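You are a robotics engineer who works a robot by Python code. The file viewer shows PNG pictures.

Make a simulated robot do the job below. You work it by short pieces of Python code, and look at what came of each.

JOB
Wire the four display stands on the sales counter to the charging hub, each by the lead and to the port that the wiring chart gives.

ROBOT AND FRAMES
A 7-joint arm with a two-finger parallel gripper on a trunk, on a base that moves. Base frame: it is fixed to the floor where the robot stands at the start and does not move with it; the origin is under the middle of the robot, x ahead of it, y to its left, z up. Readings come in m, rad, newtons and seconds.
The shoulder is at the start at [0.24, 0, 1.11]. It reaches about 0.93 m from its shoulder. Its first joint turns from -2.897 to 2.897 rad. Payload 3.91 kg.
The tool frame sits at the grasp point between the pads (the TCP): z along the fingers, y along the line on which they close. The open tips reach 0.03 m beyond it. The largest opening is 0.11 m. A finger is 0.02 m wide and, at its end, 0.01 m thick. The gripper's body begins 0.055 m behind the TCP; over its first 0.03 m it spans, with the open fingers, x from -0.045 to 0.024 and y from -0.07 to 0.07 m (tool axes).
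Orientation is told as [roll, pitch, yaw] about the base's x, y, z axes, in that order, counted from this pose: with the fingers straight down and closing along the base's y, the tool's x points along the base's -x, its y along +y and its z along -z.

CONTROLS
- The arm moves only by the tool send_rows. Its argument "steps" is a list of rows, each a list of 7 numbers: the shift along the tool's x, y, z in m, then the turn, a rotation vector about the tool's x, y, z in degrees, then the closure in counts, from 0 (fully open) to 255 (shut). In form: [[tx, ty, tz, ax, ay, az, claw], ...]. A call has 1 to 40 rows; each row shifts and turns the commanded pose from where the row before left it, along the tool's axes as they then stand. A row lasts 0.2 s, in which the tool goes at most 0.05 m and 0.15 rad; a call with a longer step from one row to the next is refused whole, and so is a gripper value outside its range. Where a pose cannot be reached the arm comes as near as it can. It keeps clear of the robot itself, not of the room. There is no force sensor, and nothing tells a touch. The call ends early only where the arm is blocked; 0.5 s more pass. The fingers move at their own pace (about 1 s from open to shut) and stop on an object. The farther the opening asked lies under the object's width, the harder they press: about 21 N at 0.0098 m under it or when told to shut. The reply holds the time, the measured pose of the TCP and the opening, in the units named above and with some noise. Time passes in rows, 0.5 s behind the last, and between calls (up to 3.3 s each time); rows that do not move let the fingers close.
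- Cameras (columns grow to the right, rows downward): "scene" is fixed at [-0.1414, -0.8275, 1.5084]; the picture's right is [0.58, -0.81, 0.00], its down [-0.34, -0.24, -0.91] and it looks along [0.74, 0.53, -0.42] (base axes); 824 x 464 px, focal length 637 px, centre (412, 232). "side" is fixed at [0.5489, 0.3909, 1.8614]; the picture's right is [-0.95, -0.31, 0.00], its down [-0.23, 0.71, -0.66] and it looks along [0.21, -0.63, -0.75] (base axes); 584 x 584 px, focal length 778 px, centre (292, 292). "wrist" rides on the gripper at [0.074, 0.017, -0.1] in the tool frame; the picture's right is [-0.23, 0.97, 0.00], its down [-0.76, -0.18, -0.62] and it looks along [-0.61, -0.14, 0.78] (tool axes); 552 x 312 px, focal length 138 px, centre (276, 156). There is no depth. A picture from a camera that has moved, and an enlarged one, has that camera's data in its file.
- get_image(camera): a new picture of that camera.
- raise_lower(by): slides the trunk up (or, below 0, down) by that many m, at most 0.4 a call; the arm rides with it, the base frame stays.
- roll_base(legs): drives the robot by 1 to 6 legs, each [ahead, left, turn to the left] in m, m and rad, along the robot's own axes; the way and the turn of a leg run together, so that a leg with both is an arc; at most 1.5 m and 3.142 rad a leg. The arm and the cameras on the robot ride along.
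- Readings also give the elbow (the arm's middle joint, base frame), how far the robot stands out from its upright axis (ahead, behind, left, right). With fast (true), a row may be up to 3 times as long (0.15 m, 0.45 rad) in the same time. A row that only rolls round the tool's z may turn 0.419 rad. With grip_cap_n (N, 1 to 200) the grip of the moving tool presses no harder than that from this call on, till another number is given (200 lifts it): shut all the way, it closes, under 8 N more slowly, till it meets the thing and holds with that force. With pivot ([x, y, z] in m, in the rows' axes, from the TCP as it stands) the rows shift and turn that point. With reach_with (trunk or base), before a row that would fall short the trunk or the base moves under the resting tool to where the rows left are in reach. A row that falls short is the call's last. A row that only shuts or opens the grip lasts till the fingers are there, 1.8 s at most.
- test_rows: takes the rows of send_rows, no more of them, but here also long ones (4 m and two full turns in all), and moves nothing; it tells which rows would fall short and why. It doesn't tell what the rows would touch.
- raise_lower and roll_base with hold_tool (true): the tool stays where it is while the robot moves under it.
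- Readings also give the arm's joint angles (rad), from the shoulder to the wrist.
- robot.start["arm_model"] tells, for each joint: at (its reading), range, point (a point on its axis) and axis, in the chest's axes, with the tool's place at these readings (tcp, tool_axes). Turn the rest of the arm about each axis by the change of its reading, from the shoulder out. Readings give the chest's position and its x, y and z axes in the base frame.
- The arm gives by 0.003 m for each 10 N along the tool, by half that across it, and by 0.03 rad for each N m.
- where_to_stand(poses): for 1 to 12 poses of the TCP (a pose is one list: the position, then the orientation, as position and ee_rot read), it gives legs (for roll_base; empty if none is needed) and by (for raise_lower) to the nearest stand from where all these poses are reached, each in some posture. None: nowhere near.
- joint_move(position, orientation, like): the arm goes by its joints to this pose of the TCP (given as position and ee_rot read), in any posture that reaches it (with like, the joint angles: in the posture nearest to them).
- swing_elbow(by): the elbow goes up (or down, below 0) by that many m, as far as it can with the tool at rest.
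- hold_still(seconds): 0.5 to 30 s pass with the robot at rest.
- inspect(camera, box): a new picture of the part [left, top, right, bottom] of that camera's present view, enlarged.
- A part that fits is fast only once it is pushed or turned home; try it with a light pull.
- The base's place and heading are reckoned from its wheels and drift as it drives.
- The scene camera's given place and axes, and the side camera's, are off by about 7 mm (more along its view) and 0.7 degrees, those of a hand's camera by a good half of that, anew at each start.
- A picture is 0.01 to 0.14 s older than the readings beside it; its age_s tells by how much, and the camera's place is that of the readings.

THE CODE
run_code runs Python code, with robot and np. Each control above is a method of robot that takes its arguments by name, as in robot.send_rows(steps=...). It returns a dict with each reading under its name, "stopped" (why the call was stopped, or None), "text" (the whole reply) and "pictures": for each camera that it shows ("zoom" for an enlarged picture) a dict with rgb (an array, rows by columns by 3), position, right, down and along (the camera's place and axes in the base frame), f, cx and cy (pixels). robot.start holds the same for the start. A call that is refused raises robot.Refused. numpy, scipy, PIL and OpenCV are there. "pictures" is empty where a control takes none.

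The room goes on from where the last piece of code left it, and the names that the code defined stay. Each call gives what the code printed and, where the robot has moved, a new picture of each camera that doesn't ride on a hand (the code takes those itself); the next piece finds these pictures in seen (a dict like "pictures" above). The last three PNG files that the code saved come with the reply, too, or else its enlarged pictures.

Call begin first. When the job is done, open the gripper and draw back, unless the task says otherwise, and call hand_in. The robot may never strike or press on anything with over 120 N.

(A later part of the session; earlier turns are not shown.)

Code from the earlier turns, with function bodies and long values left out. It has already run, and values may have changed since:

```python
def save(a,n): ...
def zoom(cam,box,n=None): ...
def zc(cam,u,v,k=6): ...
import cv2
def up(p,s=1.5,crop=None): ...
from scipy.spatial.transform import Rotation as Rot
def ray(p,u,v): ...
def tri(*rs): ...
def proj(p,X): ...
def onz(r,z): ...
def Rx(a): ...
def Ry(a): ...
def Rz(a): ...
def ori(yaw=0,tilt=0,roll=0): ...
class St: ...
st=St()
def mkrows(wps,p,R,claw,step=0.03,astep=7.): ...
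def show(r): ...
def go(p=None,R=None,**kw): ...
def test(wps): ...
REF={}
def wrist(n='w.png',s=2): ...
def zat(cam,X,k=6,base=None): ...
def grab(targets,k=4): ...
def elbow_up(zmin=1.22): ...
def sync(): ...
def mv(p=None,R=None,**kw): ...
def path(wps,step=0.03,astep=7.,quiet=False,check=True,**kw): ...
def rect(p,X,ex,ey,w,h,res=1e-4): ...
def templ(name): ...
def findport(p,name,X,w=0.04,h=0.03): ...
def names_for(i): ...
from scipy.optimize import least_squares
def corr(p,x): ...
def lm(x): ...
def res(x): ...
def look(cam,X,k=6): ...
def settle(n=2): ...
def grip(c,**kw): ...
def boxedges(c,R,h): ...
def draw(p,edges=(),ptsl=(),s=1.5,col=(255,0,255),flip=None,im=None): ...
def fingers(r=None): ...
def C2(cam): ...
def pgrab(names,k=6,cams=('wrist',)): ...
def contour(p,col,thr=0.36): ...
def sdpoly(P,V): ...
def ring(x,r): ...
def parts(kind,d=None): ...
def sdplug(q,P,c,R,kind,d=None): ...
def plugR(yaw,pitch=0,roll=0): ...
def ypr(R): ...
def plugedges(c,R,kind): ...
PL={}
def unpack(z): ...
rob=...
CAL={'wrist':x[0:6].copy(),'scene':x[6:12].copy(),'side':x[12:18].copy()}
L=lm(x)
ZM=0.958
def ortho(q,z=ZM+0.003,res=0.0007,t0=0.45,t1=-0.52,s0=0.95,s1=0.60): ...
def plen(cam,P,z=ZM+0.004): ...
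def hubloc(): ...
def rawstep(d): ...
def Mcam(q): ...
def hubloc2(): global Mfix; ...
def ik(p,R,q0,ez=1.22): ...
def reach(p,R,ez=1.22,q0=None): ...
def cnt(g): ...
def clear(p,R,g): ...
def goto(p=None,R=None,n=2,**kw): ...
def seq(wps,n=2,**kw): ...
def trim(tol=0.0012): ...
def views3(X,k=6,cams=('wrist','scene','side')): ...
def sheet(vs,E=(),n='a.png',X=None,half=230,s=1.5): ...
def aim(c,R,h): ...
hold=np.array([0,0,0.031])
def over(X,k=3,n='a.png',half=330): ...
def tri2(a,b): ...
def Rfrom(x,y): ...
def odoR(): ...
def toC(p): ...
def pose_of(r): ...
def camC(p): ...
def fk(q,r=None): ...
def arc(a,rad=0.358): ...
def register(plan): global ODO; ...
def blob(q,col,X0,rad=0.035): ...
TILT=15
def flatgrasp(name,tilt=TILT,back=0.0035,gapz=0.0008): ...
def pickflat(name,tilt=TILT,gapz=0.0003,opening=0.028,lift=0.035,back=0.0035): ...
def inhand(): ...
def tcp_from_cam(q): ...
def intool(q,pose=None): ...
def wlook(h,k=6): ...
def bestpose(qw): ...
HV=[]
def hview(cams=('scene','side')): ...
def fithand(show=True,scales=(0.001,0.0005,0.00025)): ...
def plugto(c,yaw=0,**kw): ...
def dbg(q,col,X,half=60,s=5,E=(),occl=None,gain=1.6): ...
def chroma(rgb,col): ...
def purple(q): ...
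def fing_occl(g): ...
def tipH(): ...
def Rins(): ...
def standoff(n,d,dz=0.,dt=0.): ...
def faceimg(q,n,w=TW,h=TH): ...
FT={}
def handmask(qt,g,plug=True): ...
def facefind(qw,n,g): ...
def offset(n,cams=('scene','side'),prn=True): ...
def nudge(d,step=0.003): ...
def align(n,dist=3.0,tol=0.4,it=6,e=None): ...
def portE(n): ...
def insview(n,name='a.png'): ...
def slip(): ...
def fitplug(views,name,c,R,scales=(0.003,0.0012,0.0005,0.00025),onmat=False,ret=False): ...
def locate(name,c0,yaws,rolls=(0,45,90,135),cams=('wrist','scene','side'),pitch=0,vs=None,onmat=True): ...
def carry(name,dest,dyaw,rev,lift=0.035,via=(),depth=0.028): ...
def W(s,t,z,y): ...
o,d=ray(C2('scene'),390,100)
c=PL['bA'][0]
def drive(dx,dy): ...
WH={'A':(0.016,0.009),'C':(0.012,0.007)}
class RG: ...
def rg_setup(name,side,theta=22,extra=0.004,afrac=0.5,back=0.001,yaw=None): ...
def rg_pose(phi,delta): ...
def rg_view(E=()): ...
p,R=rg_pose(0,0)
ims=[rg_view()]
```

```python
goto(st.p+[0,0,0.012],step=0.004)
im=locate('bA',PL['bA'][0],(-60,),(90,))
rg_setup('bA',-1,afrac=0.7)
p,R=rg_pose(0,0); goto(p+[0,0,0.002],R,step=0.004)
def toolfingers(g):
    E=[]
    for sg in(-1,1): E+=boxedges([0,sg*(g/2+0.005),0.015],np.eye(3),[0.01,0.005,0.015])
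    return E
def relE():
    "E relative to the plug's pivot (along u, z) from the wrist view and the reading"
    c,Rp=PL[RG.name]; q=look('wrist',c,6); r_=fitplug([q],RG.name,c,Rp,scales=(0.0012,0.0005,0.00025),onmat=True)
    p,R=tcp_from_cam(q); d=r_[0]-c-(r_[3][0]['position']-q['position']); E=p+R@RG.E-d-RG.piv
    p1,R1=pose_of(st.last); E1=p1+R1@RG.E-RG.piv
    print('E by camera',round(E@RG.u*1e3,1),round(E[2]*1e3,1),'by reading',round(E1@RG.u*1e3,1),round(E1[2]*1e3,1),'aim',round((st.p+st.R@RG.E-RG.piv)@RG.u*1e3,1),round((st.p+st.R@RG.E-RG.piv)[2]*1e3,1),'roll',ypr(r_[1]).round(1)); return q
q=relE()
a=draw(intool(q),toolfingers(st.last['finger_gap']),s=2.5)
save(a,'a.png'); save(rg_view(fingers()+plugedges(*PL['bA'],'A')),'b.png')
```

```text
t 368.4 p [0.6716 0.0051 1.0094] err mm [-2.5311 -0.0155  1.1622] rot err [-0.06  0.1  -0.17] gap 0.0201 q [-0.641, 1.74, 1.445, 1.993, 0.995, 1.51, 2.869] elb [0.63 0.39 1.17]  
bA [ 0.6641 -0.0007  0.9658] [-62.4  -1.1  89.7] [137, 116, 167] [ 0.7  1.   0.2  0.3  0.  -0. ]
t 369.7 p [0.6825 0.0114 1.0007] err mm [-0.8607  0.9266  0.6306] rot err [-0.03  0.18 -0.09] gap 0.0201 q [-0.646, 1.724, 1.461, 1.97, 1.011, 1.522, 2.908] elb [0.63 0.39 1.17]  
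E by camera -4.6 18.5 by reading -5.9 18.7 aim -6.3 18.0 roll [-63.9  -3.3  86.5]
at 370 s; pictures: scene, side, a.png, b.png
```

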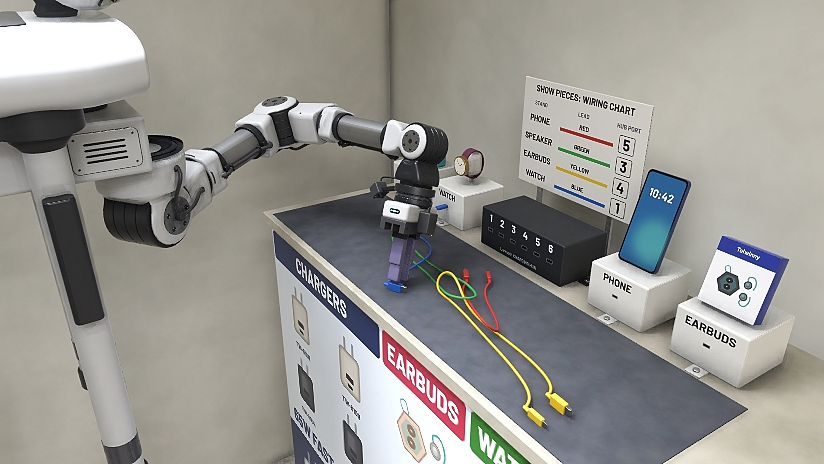

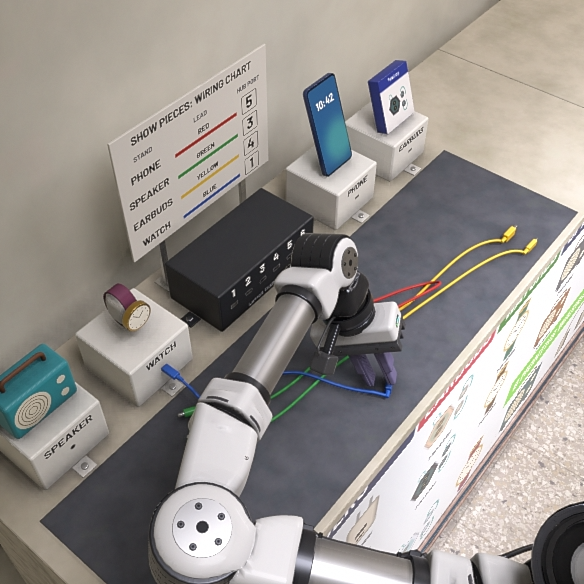

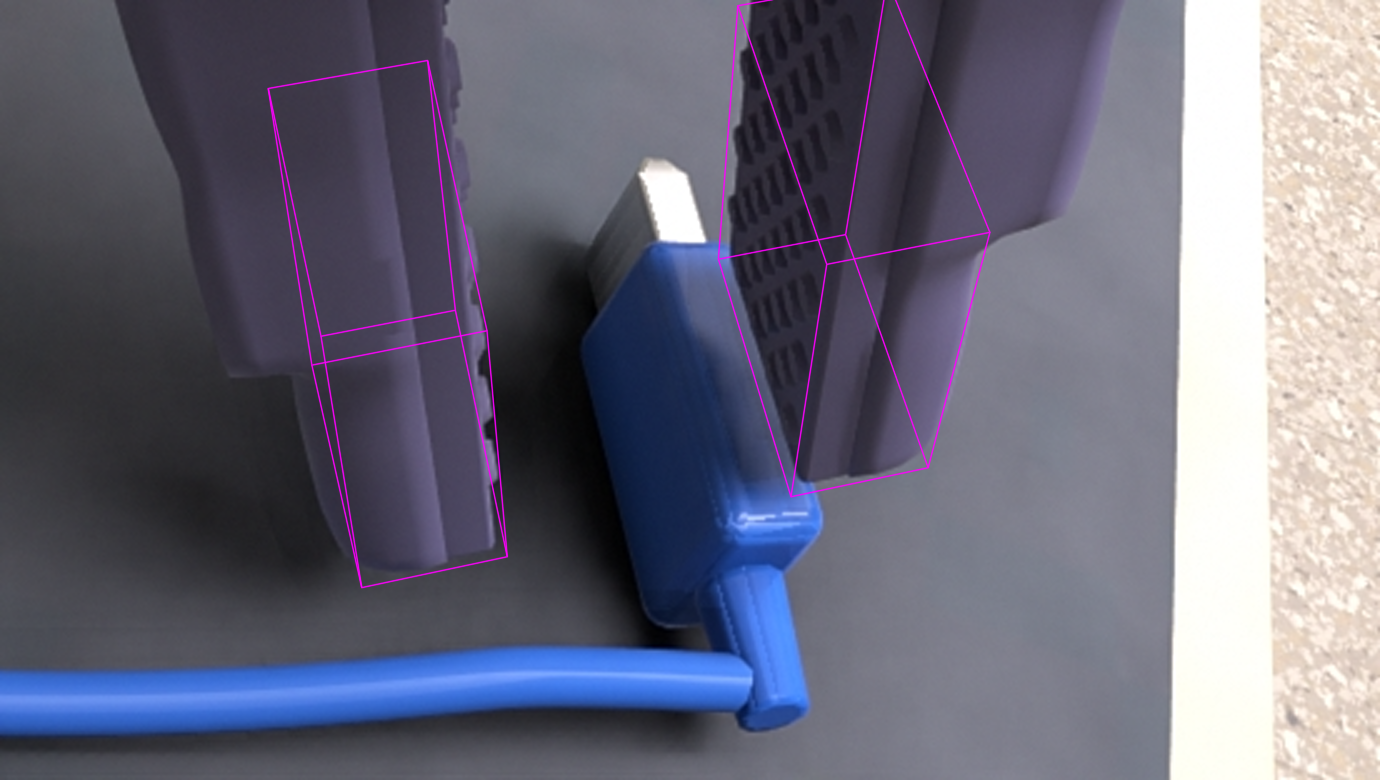

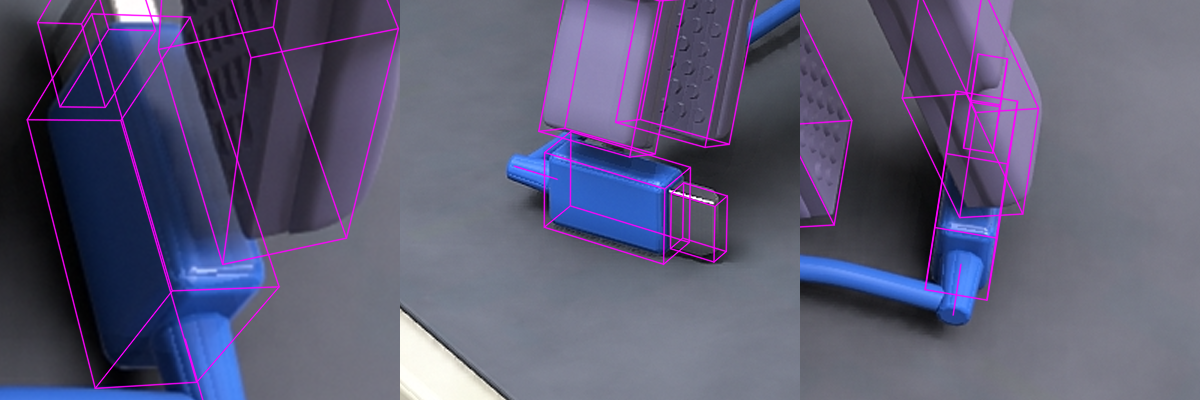

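```python
goto(*rg_pose(0,0.0035),step=0.002); ims=[rg_view()]; relE()
seq([rg_pose(f,0.0035) for f in(8,16,24)],step=0.003); ims.append(rg_view())
seq([rg_pose(f,0.0035) for f in(32,40)],step=0.003); ims.append(rg_view())
save(np.vstack(ims),'a.png')
```

```text
t 370.8 p [0.6814 0.01   0.9966] err mm [-0.8937  0.106   1.7872] rot err [-0.11  0.2  -0.09] gap 0.0203 q [-0.644, 1.717, 1.468, 1.974, 1.019, 1.515, 2.906] elb [0.63 0.39 1.17]  
E by camera -4.7 15.4 by reading -4.2 14.6 aim -5.0 12.7 roll [-63.7  -1.1 -87.9]
t 371.9 p [0.6765 0.0079 0.9977] err mm [-0.7907  0.6179  1.948 ] rot err [-0.21  0.15 -0.09] gap 0.0203 q [-0.644, 1.719, 1.464, 1.986, 1.018, 1.508, 2.892] elb [0.63 0.38 1.17]  
t 372.8 p [0.6721 0.0059 0.9962] err mm [-1.8407  0.3496  1.1433] rot err [-0.11  0.2  -0.09] gap 0.0204 q [-0.641, 1.717, 1.466, 1.997, 1.019, 1.503, 2.882] elb [0.63 0.38 1.16]
at 373 s; pictures: scene, side, a.png
```

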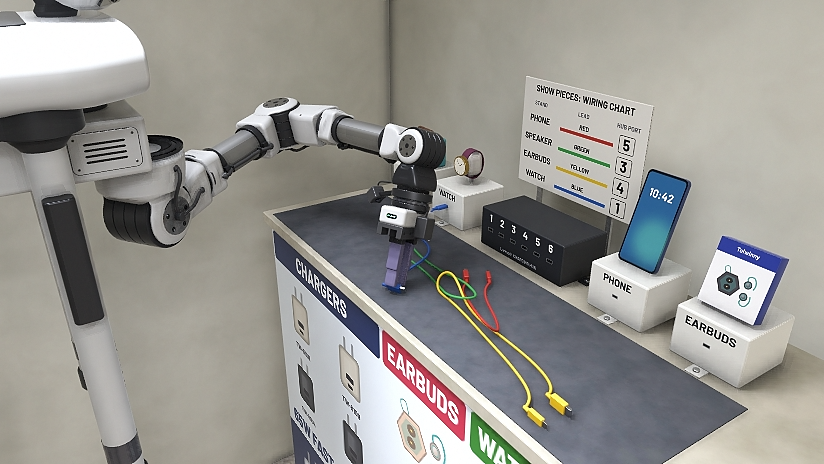

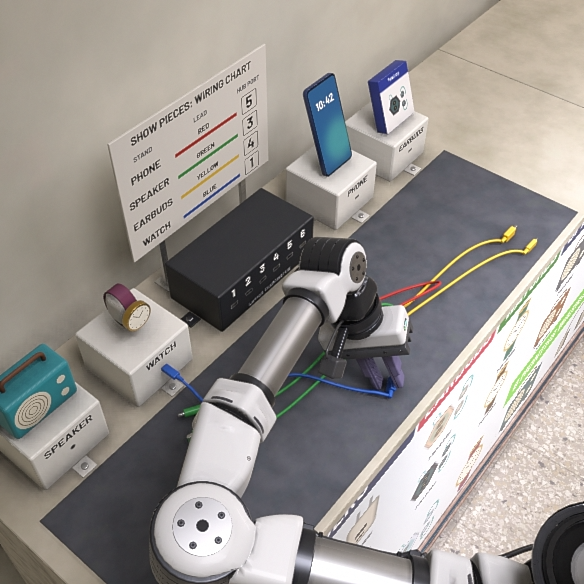

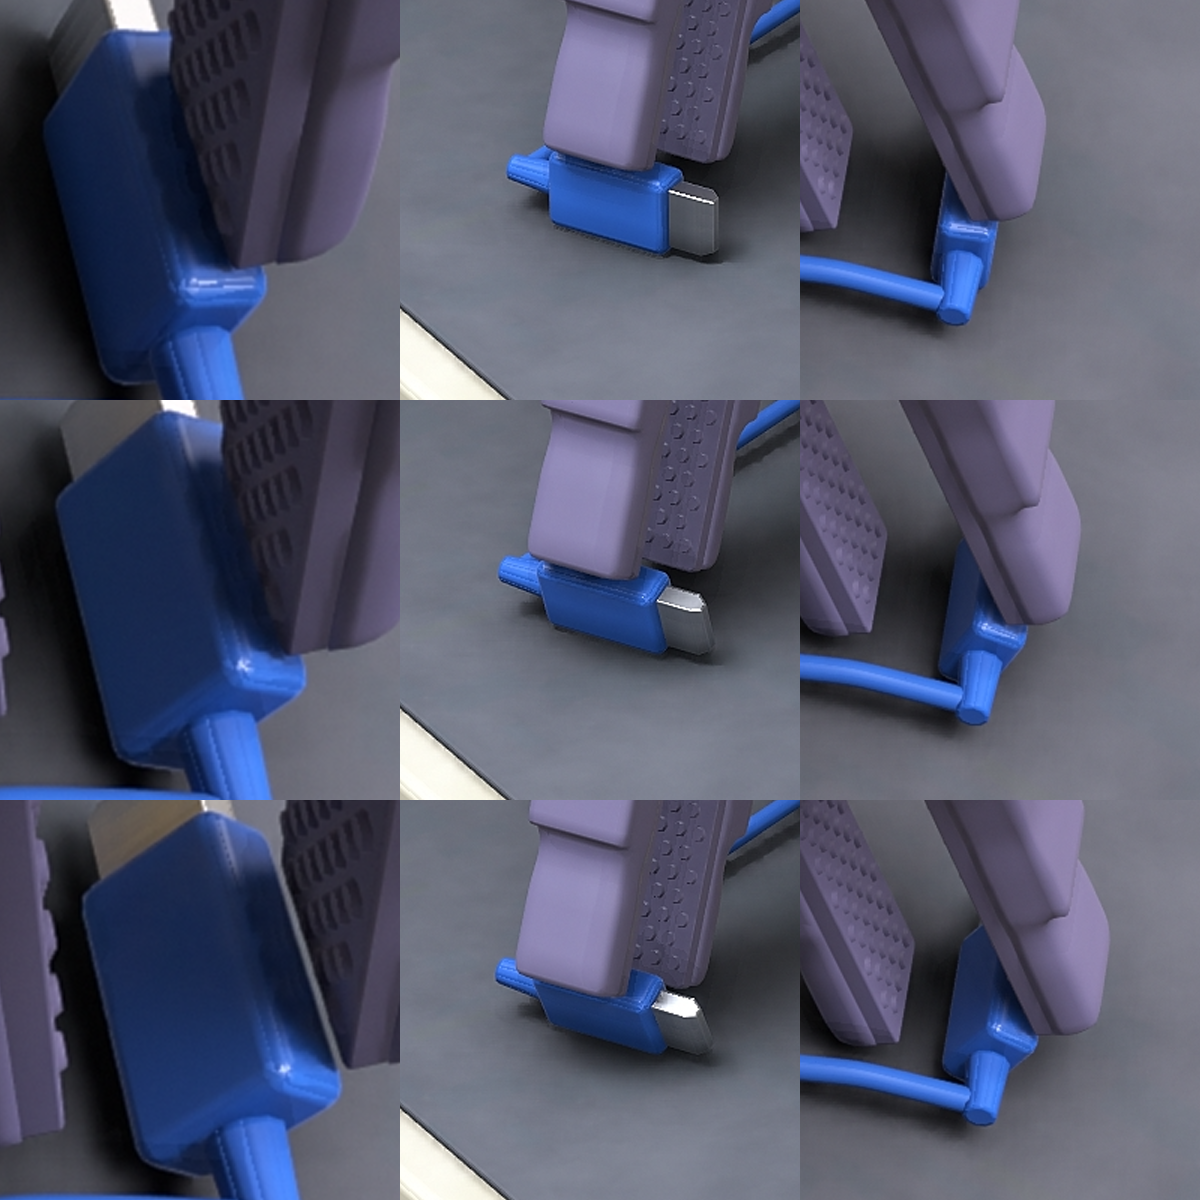

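```python
def rg_state(phi):
    w,h_=WH[RG.name[1]]; f=np.radians(phi); ez=np.array([0,0,1.]); e1=np.sin(f)*RG.u+np.cos(f)*ez; e2=-np.cos(f)*RG.u+np.sin(f)*ez
    c=RG.piv+e1*w/2+e2*h_/2; vs=views3(c); r_=fitplug(vs,RG.name,c,plugR(RG.y,0,90-phi*RG.side),onmat=True)
    c,Rp=r_[:2]; p,R=tcp_from_cam(r_[3][0]); g=st.last['finger_gap']; lo=Rp[:,1]*np.sign(Rp[:,1]@e1); th=Rp[:,2]*np.sign(Rp[:,2]@e2)
    out=[]
    for sg in(1,-1):
        E=p+R@[0,sg*RG.side*g/2,0.03]; out+=[((E-c)@lo*1e3).round(1),((E-c)@th*1e3).round(1),((E[2]-ZM)*1e3).round(1)]
    print('phi',np.degrees(np.arctan2(lo@RG.u,lo[2])).round(1),'yaw',ypr(Rp)[0].round(1),'E (long,thin,height)',out[:3],'other',out[3:],r_[2],'gap',g)
    RG.fit=(c,Rp); return sheet(r_[3],plugedges(c,Rp,RG.name[1]),None,X=c,half=200)
ims=[rg_state(30)]
seq([rg_pose(f,0.0045) for f in(46,52)],step=0.003); ims.append(rg_state(42))
save(np.vstack(ims),'a.png')
```

```text
phi 26.1 yaw -63.0 E (long,thin,height) [np.float64(7.8), np.float64(-3.1), np.float64(14.7)] other [np.float64(-7.4), np.float64(10.5), np.float64(7.1)] [188, 88, 111] gap 0.0204
t 373.7 p [0.6724 0.0049 0.9939] err mm [0.284  0.3536 0.8925] rot err [ 0.07  0.11 -0.09] gap 0.0199 q [-0.639, 1.717, 1.47, 2.0, 1.025, 1.499, 2.878] elb [0.63 0.39 1.17]  
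phi 90.3 yaw -73.2 E (long,thin,height) [np.float64(7.8), np.float64(8.2), np.float64(12.4)] other [np.float64(-10.2), np.float64(0.6), np.float64(5.0)] [134, 81, 136] gap 0.0199
at 374 s; pictures: scene, side, a.png
```

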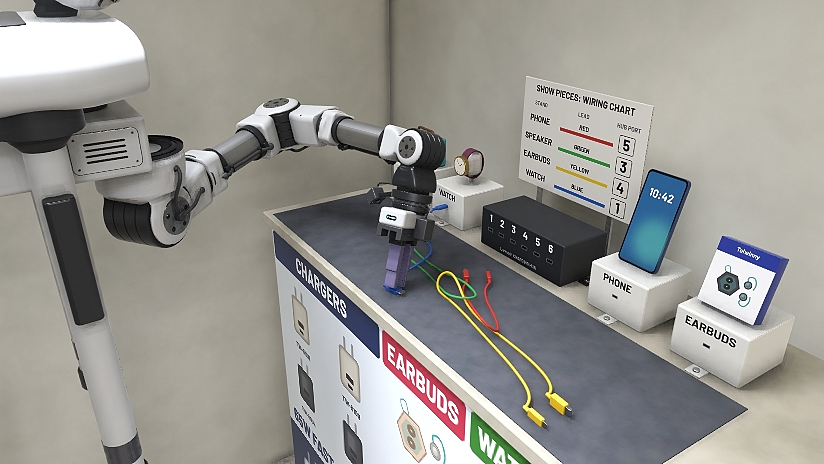

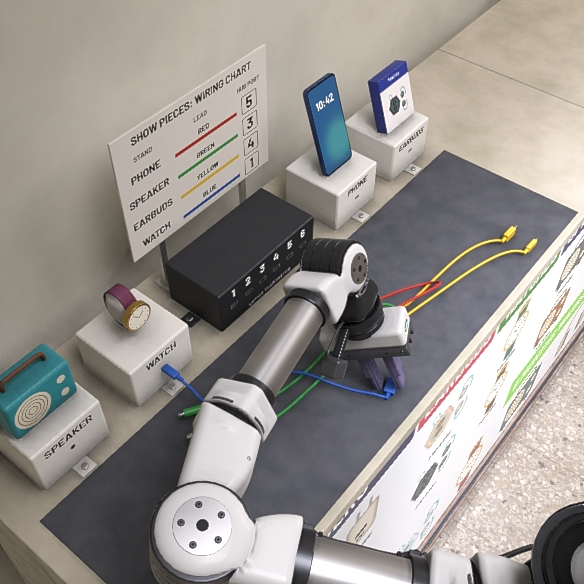

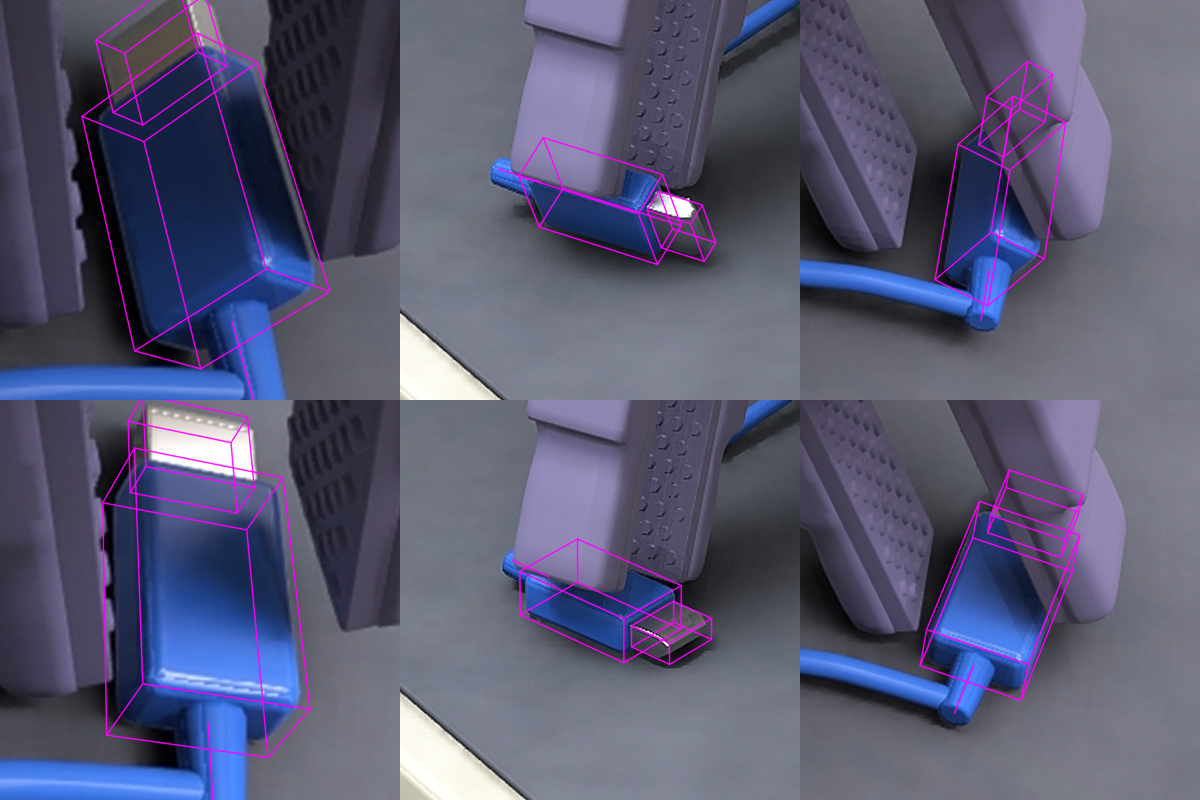

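```python
goto(st.p-RG.u*0.002+[0,0,0.015],step=0.004)
goto([0.66,0.005,1.03],ori(-68,10)); elbow_up(1.2); grip(cnt(0.04))
save(locate('bA',RG.fit[0],(-73,),(0,90)),'a.png')
for tl in(8,15):
    p,R=flatgrasp('bA',tl); reach(p,R)
```

```text
t 375.0 p [0.6728 0.008  1.0089] err mm [-1.0598  2.4847  0.8925] rot err [ 0.07  0.11 -0.09] gap 0.0199 q [-0.641, 1.731, 1.44, 1.986, 0.998, 1.524, 2.88] elb [0.63 0.38 1.17]  
t 376.3 p [0.6579 0.0066 1.0305] err mm [-2.0665  1.5574  0.5   ] rot err [ 0.27 -0.13 -0.48] gap 0.0199 q [-0.709, 1.852, 1.335, 2.246, 1.272, 1.412, 2.772] elb [0.61 0.4  1.22]  
gap 0.0399
bA [ 0.6604 -0.0014  0.9622] [-73.4  -0.9  -0.1] [183, 125, 205] [ 2.3  0.1  0.3  0.5  0.2 -0.2]
q [-0.68  1.86  1.46  2.25  1.32  1.33  2.85] err 0.0 elb [0.61 0.39 1.22]
q [-0.77  1.86  1.46  2.32  1.35  1.2   2.87] err 0.0 elb [0.6  0.41 1.22]
at 377 s; pictures: scene, side, a.png
```

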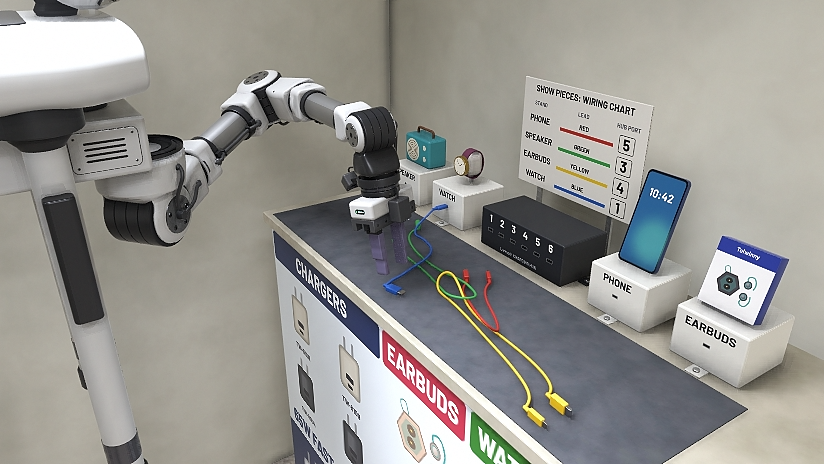

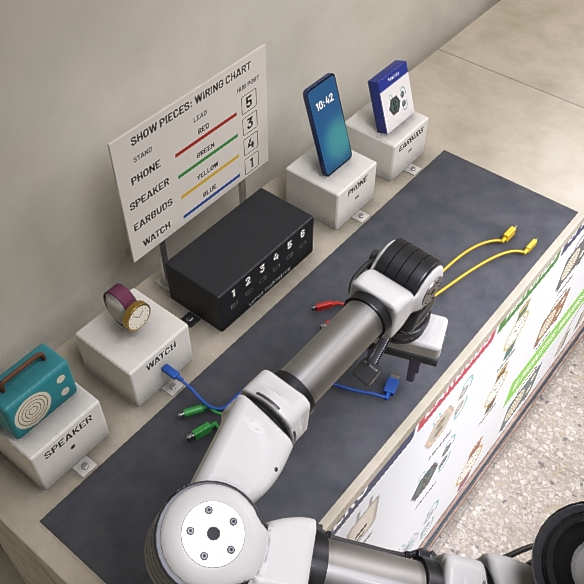

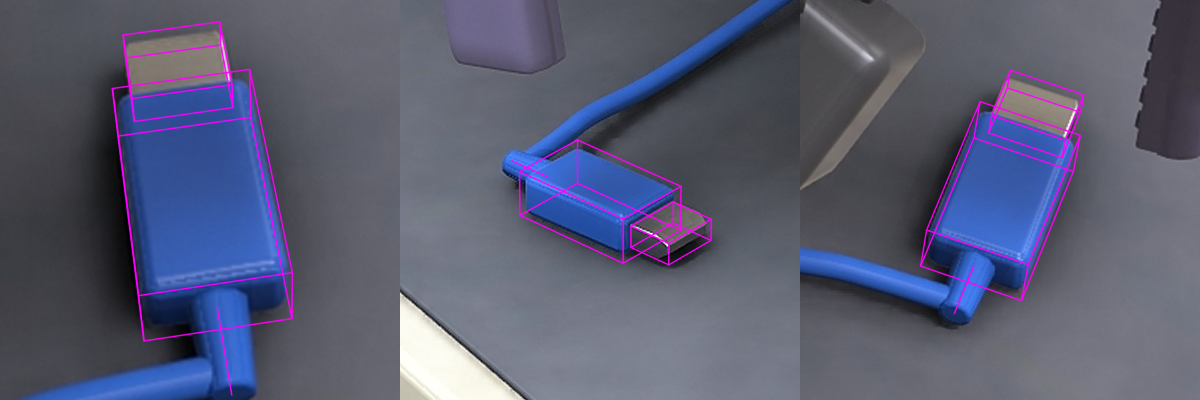

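```python
im1=pickflat('bA',opening=0.028,gapz=0.0)
HV.clear(); hview()
plugto([0.69,0.0,1.0],-40,astep=5); hview()
plugto([0.74,0.02,1.005],-25,astep=5); hview()
plugto([0.79,0.04,1.0],10,astep=5); hview()
fithand(); over([0.80,0.1,0.98],2.5,'b.png')
```

```text
gap 0.0279
t 379.0 p [0.6569 0.007  1.0007] err mm [-1.2462  0.8229 -0.866 ] rot err [ 0.35 -0.01 -0.41] gap 0.0279 q [-0.754, 1.765, 1.381, 2.307, 1.372, 1.328, 2.861] elb [0.6  0.42 1.19]  
t 379.7 p [0.6577 0.0065 1.0032] err mm [-0.3986  0.2924  1.634 ] rot err [0.26 0.08 0.02] gap 0.0279 q [-0.75, 1.768, 1.381, 2.302, 1.372, 1.33, 2.852] elb [0.61 0.41 1.19]  
t 380.8 p [0.6582 0.0054 0.9916] err mm [ 0.0332 -0.8272  2.034 ] rot err [ 0.26  0.08 -0.04] gap 0.0279 q [-0.749, 1.756, 1.41, 2.313, 1.401, 1.314, 2.845] elb [0.61 0.42 1.18]  
gap 0.0146
t 383.1 p [0.6592 0.0069 1.0257] err mm [1.0369 0.7388 1.134 ] rot err [-0.18  0.18  0.08] gap 0.0146 q [-0.757, 1.784, 1.321, 2.285, 1.314, 1.36, 2.866] elb [0.61 0.41 1.2 ]  
t 385.0 p [0.6818 0.0042 1.0296] err mm [-2.1438 -0.9119  2.2134] rot err [-0.06  0.11 -0.13] gap 0.0146 q [-0.724, 1.911, 1.37, 2.26, 1.386, 1.332, 2.265] elb [0.6  0.4  1.24]  
t 386.2 p [0.7318 0.0238 1.0339] err mm [-1.0374  0.4359  1.5134] rot err [-0.16  0.19 -0.09] gap 0.0147 q [-0.721, 1.881, 1.393, 2.145, 1.433, 1.403, 2.121] elb [0.6  0.4  1.23]  
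t 388.0 p [0.782  0.0396 1.0284] err mm [-0.1513  1.0091  1.0134] rot err [-0.16  0.25  0.35] gap 0.0147 q [-0.635, 1.897, 1.47, 1.986, 1.491, 1.518, 1.6] elb [0.62 0.37 1.23]  
h mm [ 1.12 -0.09 30.77] ypr at ori(0,TILT) [-0.44 -0.97 -0.44] sd [0.12 0.06 0.24] [0.42 0.18 0.15] shifts [ 0.1  1.8  0.3  0.7 -0.1  1.8  1.   1.   0.1  1.4  0.4  0.7  0.1  1.2 -0.1  1. ] [179, 218, 53, 134, 99, 125, 89, 79, 54, 69]
at 388 s; pictures: scene, side, a.png, b.png
```

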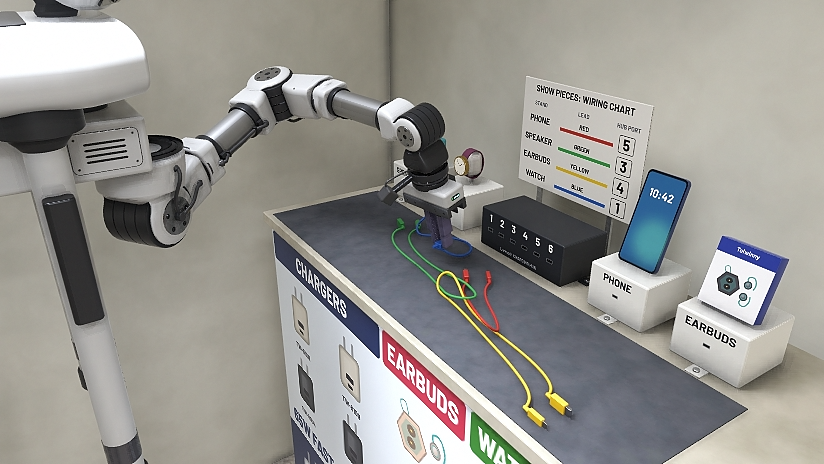

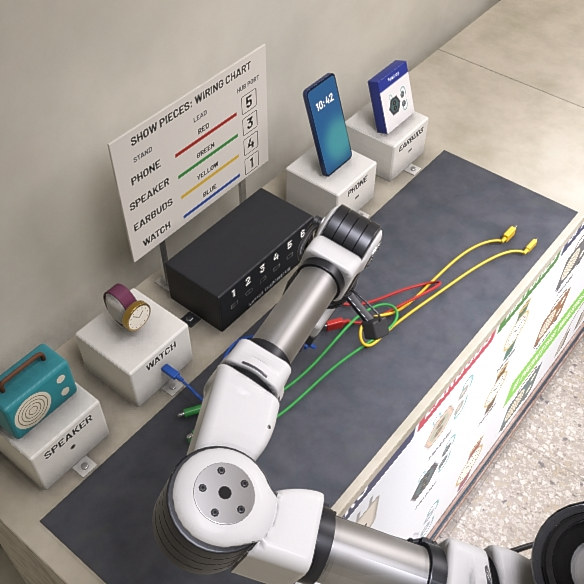

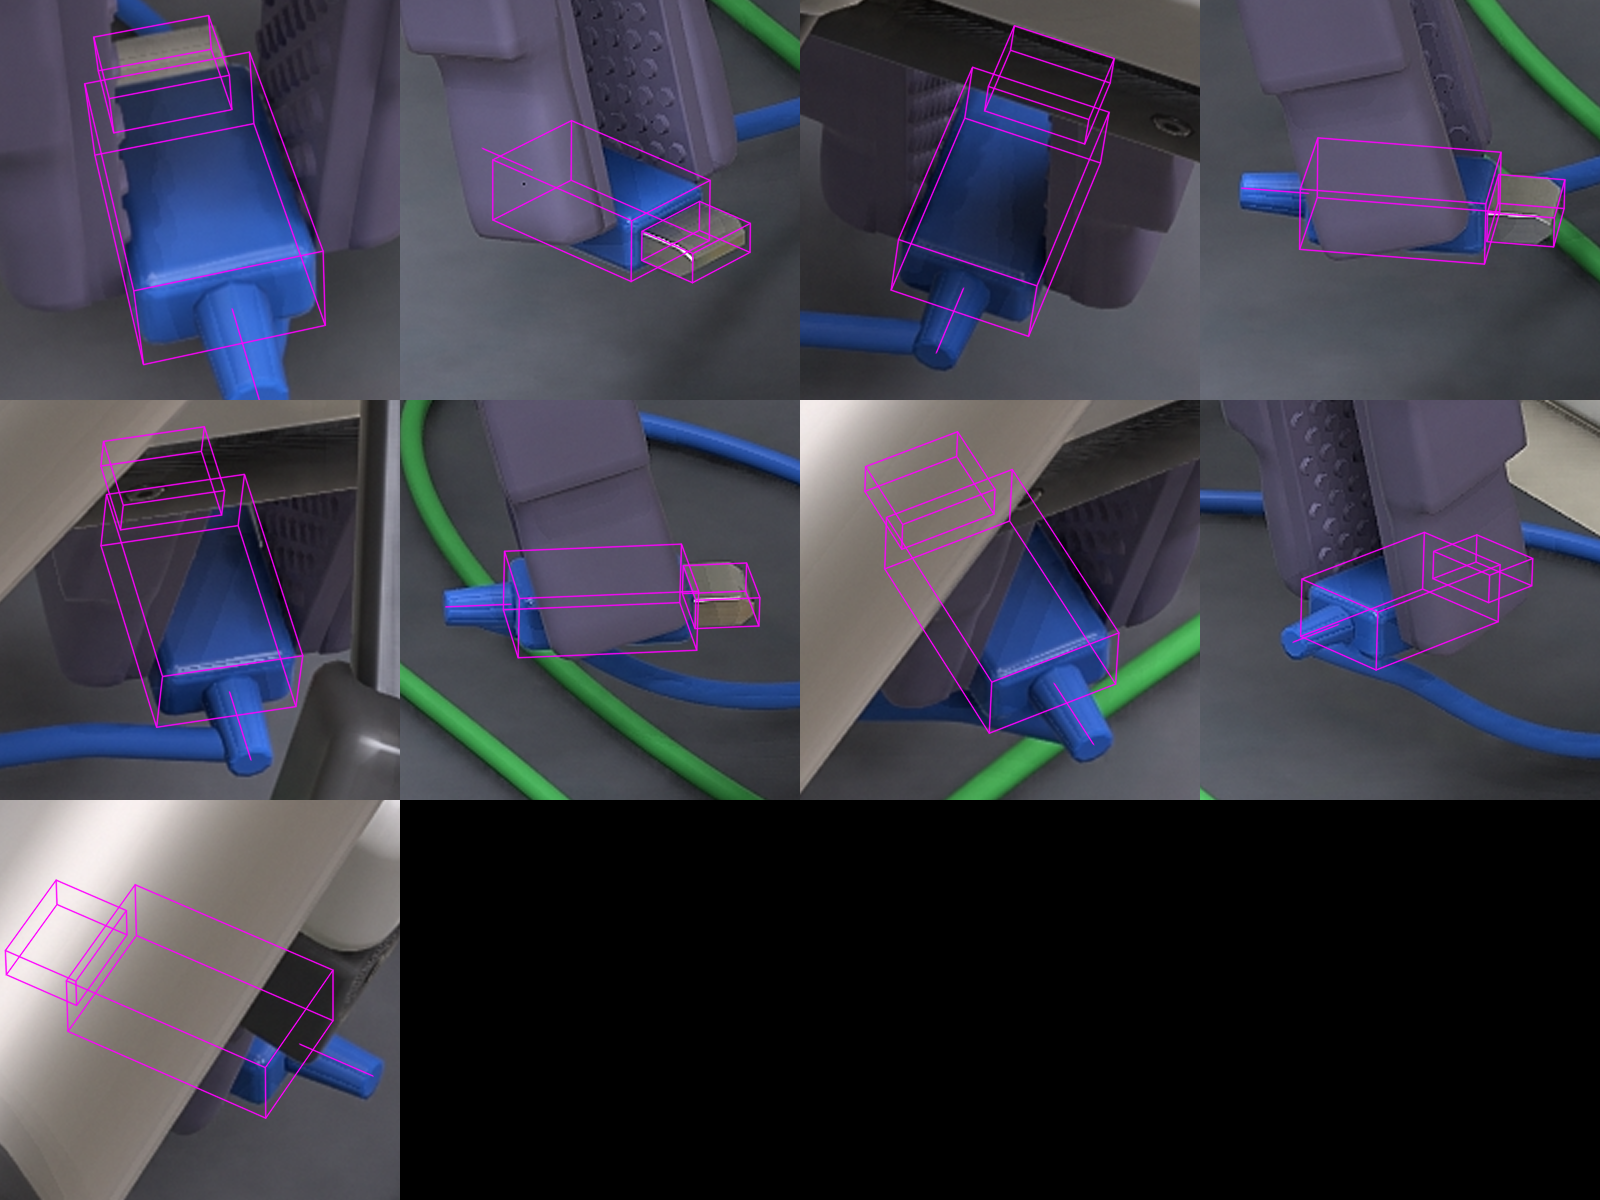

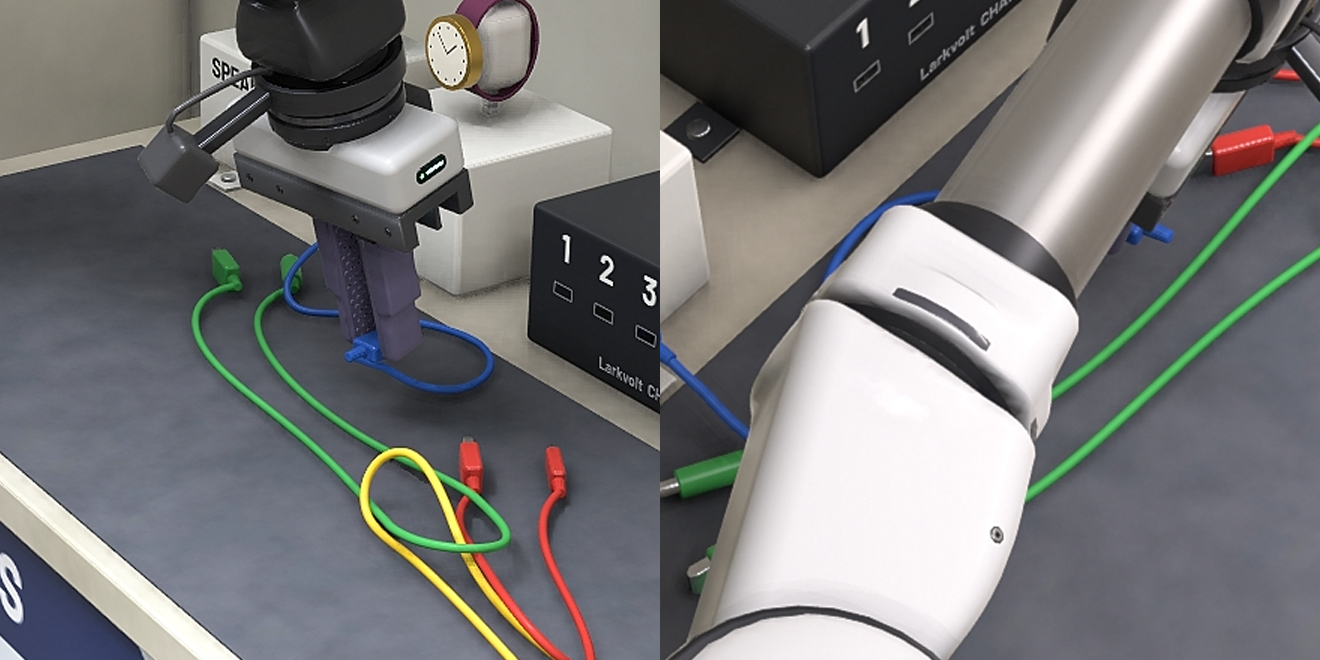

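```python
def Pw(c,yaw=0): R=ori(yaw,TILT); return np.array(c)-R@st.h,R
seq([Pw([0.80,-0.03,1.02],-10),Pw([0.85,-0.105,1.02],-30)],step=0.02)
im1=over([0.84,0.06,0.98],2.5,None)
seq([Pw([0.872,-0.06,1.01],-15),Pw([0.872,0.0,1.0],0),Pw([0.868,0.047,0.997],0)],step=0.012)
im2=over([0.84,0.08,0.98],2.5,None); save(np.vstack([im1,im2]),'a.png')
```

```text
t 390.6 p [ 0.8436 -0.1028  1.0516] err mm [-0.4406 -1.3654  1.5872] rot err [-0.37 -0.2   0.27] gap 0.0146 q [-0.276, 1.831, 1.477, 1.564, 1.494, 1.47, 2.36] elb [0.67 0.27 1.21]  
t 393.9 p [0.8596 0.0468 1.0284] err mm [-1.5583 -0.2831  1.3872] rot err [-0.28 -0.01 -0.01] gap 0.0146 q [-0.586, 1.845, 1.497, 1.745, 1.529, 1.485, 1.972] elb [0.63 0.37 1.21]
at 394 s; pictures: scene, side, a.png
```

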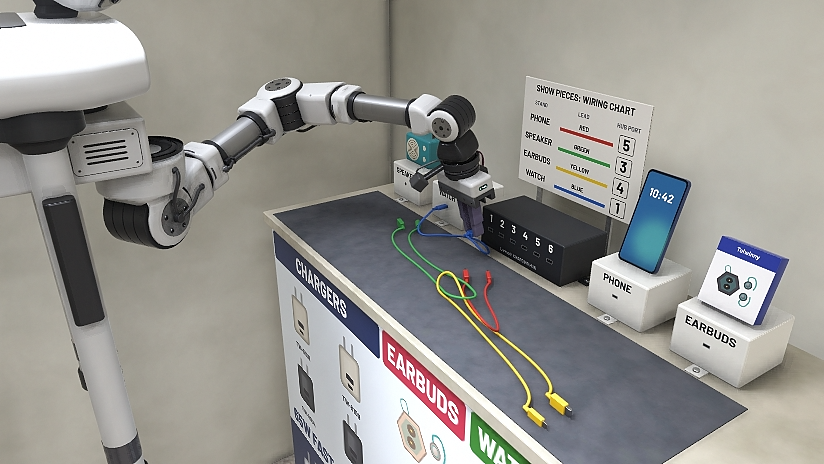

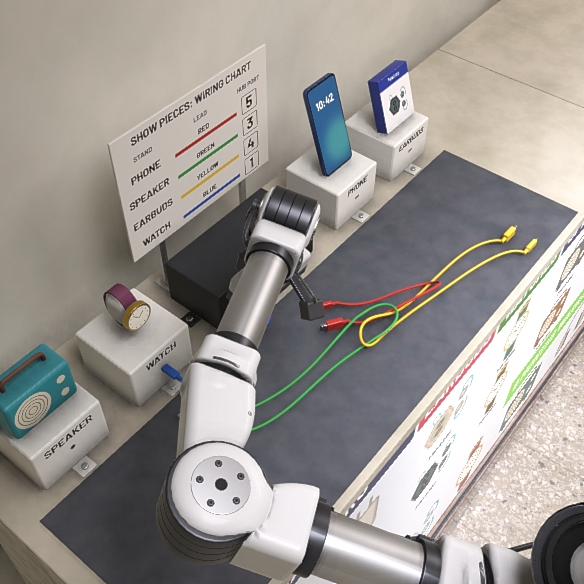

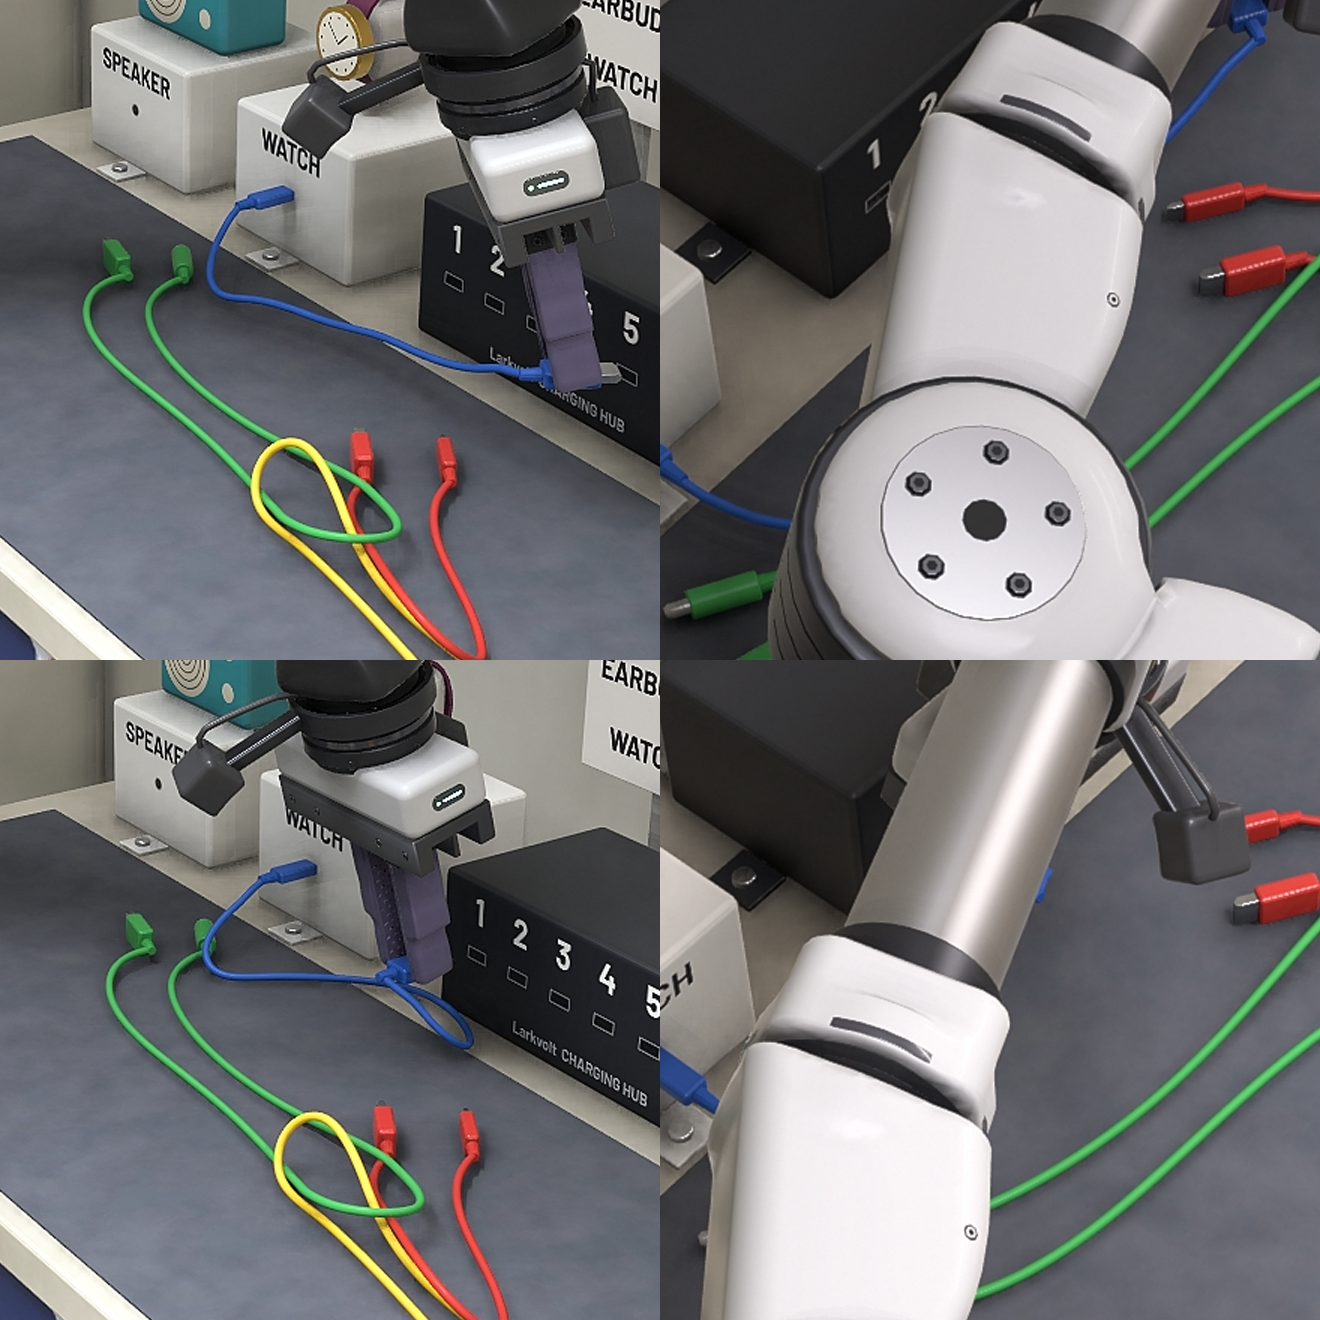

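```python
goto(*standoff('h1',0.012),step=0.008); trim()
e=offset('h1'); save(st.dbg,'b.png'); insview('h1')
```

```text
t 394.6 p [0.8654 0.0476 1.0267] err mm [-1.4127  0.6529  1.0697] rot err [-0.38 -0.14  0.12] gap 0.0146 q [-0.585, 1.843, 1.506, 1.74, 1.548, 1.471, 1.965] elb [0.63 0.36 1.21]  
t 395.3 p [0.867  0.0467 1.0276] err mm [ 0.2107 -0.2215  1.9697] rot err [-0.17  0.38  0.24] gap 0.0146 q [-0.576, 1.843, 1.51, 1.728, 1.543, 1.478, 1.972] elb [0.64 0.36 1.21]  
tip-socket [-11.98  -1.63   1.66] ncc 0.68 vs reading [ 0.6  -0.84  0.29] cam shifts [ 0.36 -0.44] [70] plug ypr [ 0.1 -0.3 -0.6]
at 395 s; pictures: scene, side, b.png, a.png
```

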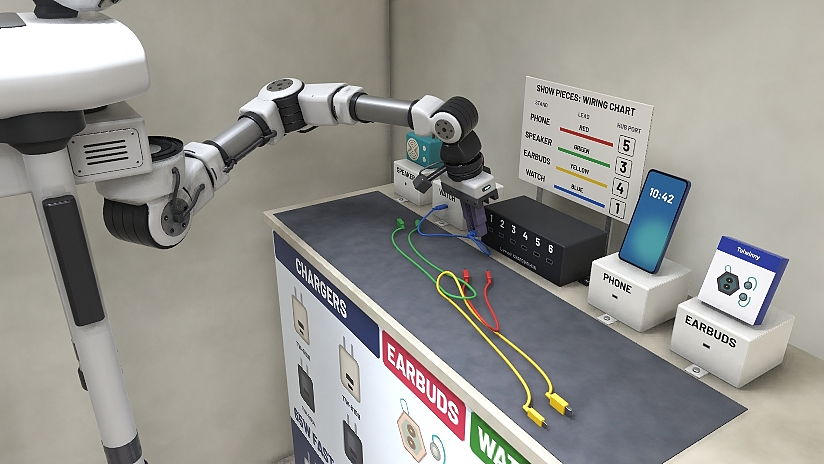

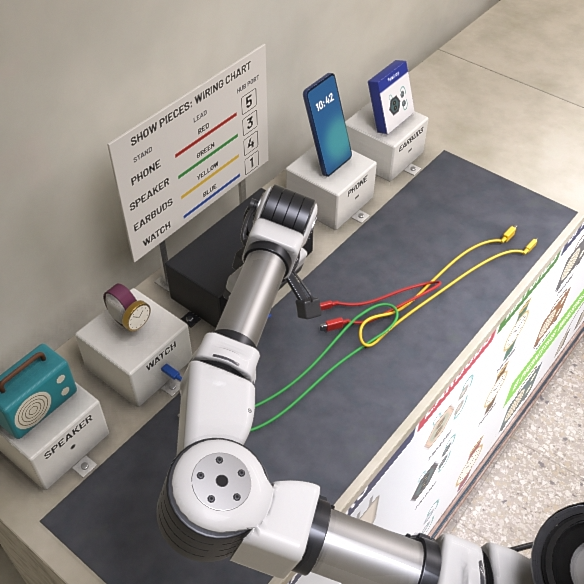

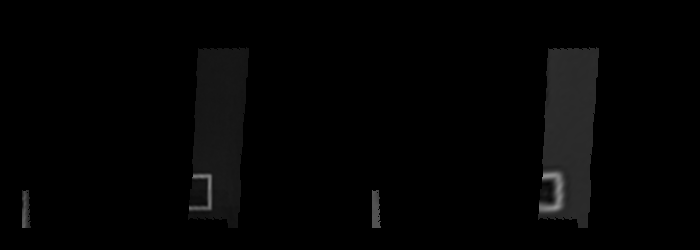

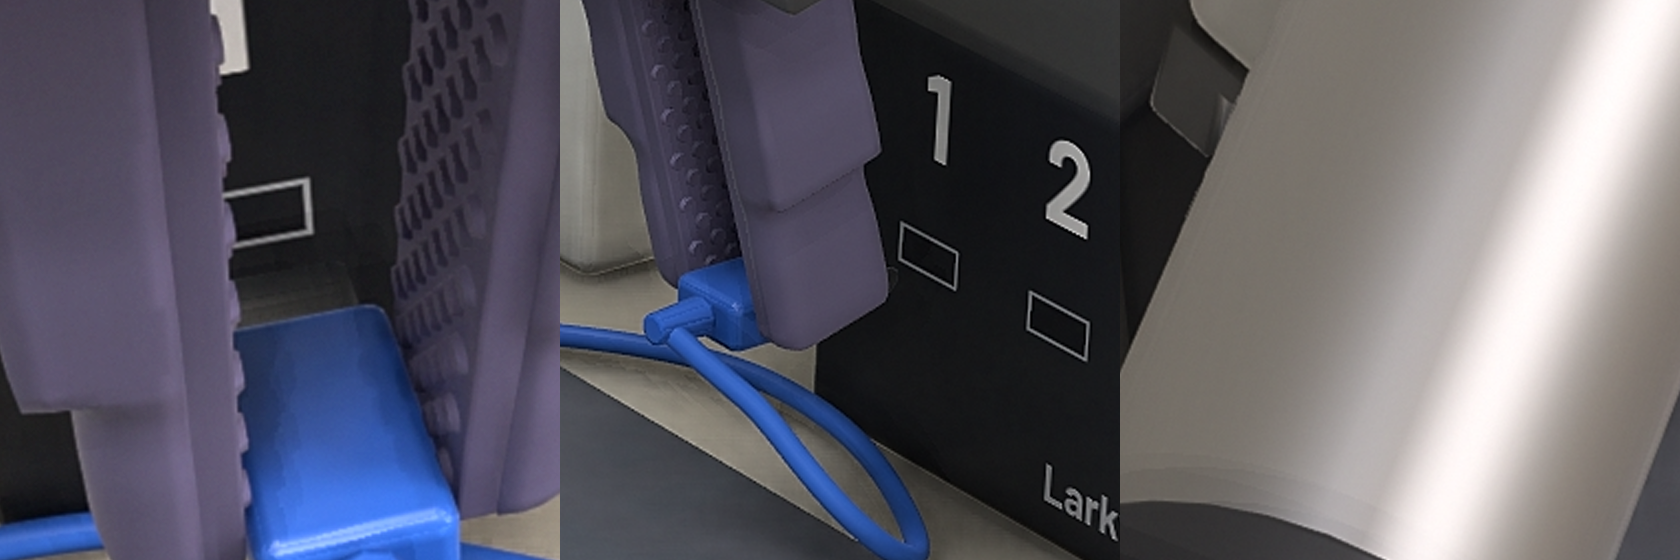

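```python
for n in('h1','h3','h4','h5'):
    q=corr(REF['scene','hub'],CAL['scene']); uv,sc,Y,_=findport(q,n,L[n],0.03,0.02); q['position']=q['position']+(L[n]-Y); FT[n]=cv2.GaussianBlur(faceimg(q,n),(0,0),0.6); print(n,round(sc,2),((Y-L[n])*1e3).round(2))
def hview(cams=('scene','side')):
    qw=wlook(st.h); ps=bestpose(qw); HV.append(intool(qw))
    for c in cams:
        o=intool(look(c,ps[0]+ps[1]@st.h),ps); HV.append(o)
def fithand(show=True,scales=(0.001,0.0005,0.00025),common=0.8):
    name=st.name; col,kind=name; occl=fing_occl(st.last['finger_gap'])
    W=[q for q in HV if q['cam']=='wrist'][-2:]; Fx=[q for q in HV if q['cam']!='wrist']; V=W+Fx
    def unp(z):
        c=st.h+z[:3]*1e-3; R=Rot.from_rotvec(z[3:6]*0.02).as_matrix()@st.hR; cams=list(W)
        for i,q in enumerate(Fx):
            o=dict(q); Rt=Mcam(q)@Mcam(C2(q['cam'])).T
            o['position']=q['position']+(q['right']*z[9+2*i]+q['down']*z[10+2*i]-Rt@z[6:9])*1e-3; cams.append(o)
        return c,R,cams
    z=np.zeros(9+2*len(Fx)); ALL=[]
    for q in V:
        P=contour(q,col); P=P[np.abs(sdplug(q,P,st.h,st.hR,kind))<0.004] if len(P) else P
        ALL.append(P[~occl(q,P,st.h)] if len(P) else P)
    for s in scales:
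        c,R,cams=unp(z); Ps=[P[np.abs(sdplug(q,P,c,R,kind))<3*s] if len(P) else P for q,P in zip(cams,ALL)]
        def f(z):
            c,R,cams=unp(z); out=[rob(sdplug(q,P,c,R,kind)/s)*0.7 for q,P in zip(cams,Ps) if len(P)]
            pri=[c[1]/0.0005,R[1,0]/0.01,(R[1,2]/0.015 if kind!='B' else z[3]),z[0]/3,z[2]/3,z[4]/8]
            return np.concatenate(out+[pri,z[6:9]/common,z[9:]/0.5])
        so=least_squares(f,z,jac=lambda z:(lambda f0:np.stack([(f(z+e*0.01)-f0)/0.01 for e in np.eye(len(z))],1))(f(z)),max_nfev=15); z=so.x
    c,R,cams=unp(z); st.h,st.hR=c,R
    sd=np.sqrt(np.diag(np.linalg.inv(so.jac.T@so.jac)))
    print('h mm',(c*1e3).round(2),'ypr',ypr(ori(0,TILT)@R).round(2),'sd',sd[:3].round(2),'true-reading',z[6:9].round(2),'shifts',z[9:].round(1),[len(P) for P in Ps])
    if show:
        ims=[sheet([q],plugedges(c,R,kind),None,X=c,half=200,s=2 if q['cam']!='wrist' else 1.3) for q,P in zip(cams[len(W)-1:],Ps[len(W)-1:]) if len(P)>=25][:8]
        while len(ims)%4 and len(ims)>4: ims.append(ims[0]*0)
        save(np.vstack([np.hstack(ims[i:i+4]) for i in range(0,len(ims),4)]),'a.png')
hview(); fithand(False)
e=offset('h1'); save(st.dbg,'b.png')
```

```text
h1 0.76 [ 0.  -0.1  0. ]
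h3 0.75 [0. 0. 0.]
h4 0.75 [0. 0. 0.]
h5 0.75 [0. 0. 0.]
h mm [ 0.68 -0.32 31.68] ypr [-0.44 -0.3  -0.61] sd [0.13 0.06 0.27] true-reading [0.16 0.67 1.95] shifts [ 0.2  0.7  0.3  0.   0.2  0.6  0.7  0.2  0.5  0.3 -0.2 -0.1  0.5 -0.1 -1.   0.3 -0.9 -0.7  0.   0. ] [219, 185, 53, 132, 98, 125, 86, 81, 54, 69, 59, 0]
tip-socket [-12.02  -1.67   1.62] ncc 0.84 vs reading [-0.11 -0.65  0.74] cam shifts [ 0.04 -0.21] [61] plug ypr [ 0.1  0.4 -0.8]
at 395 s; pictures: b.png
```

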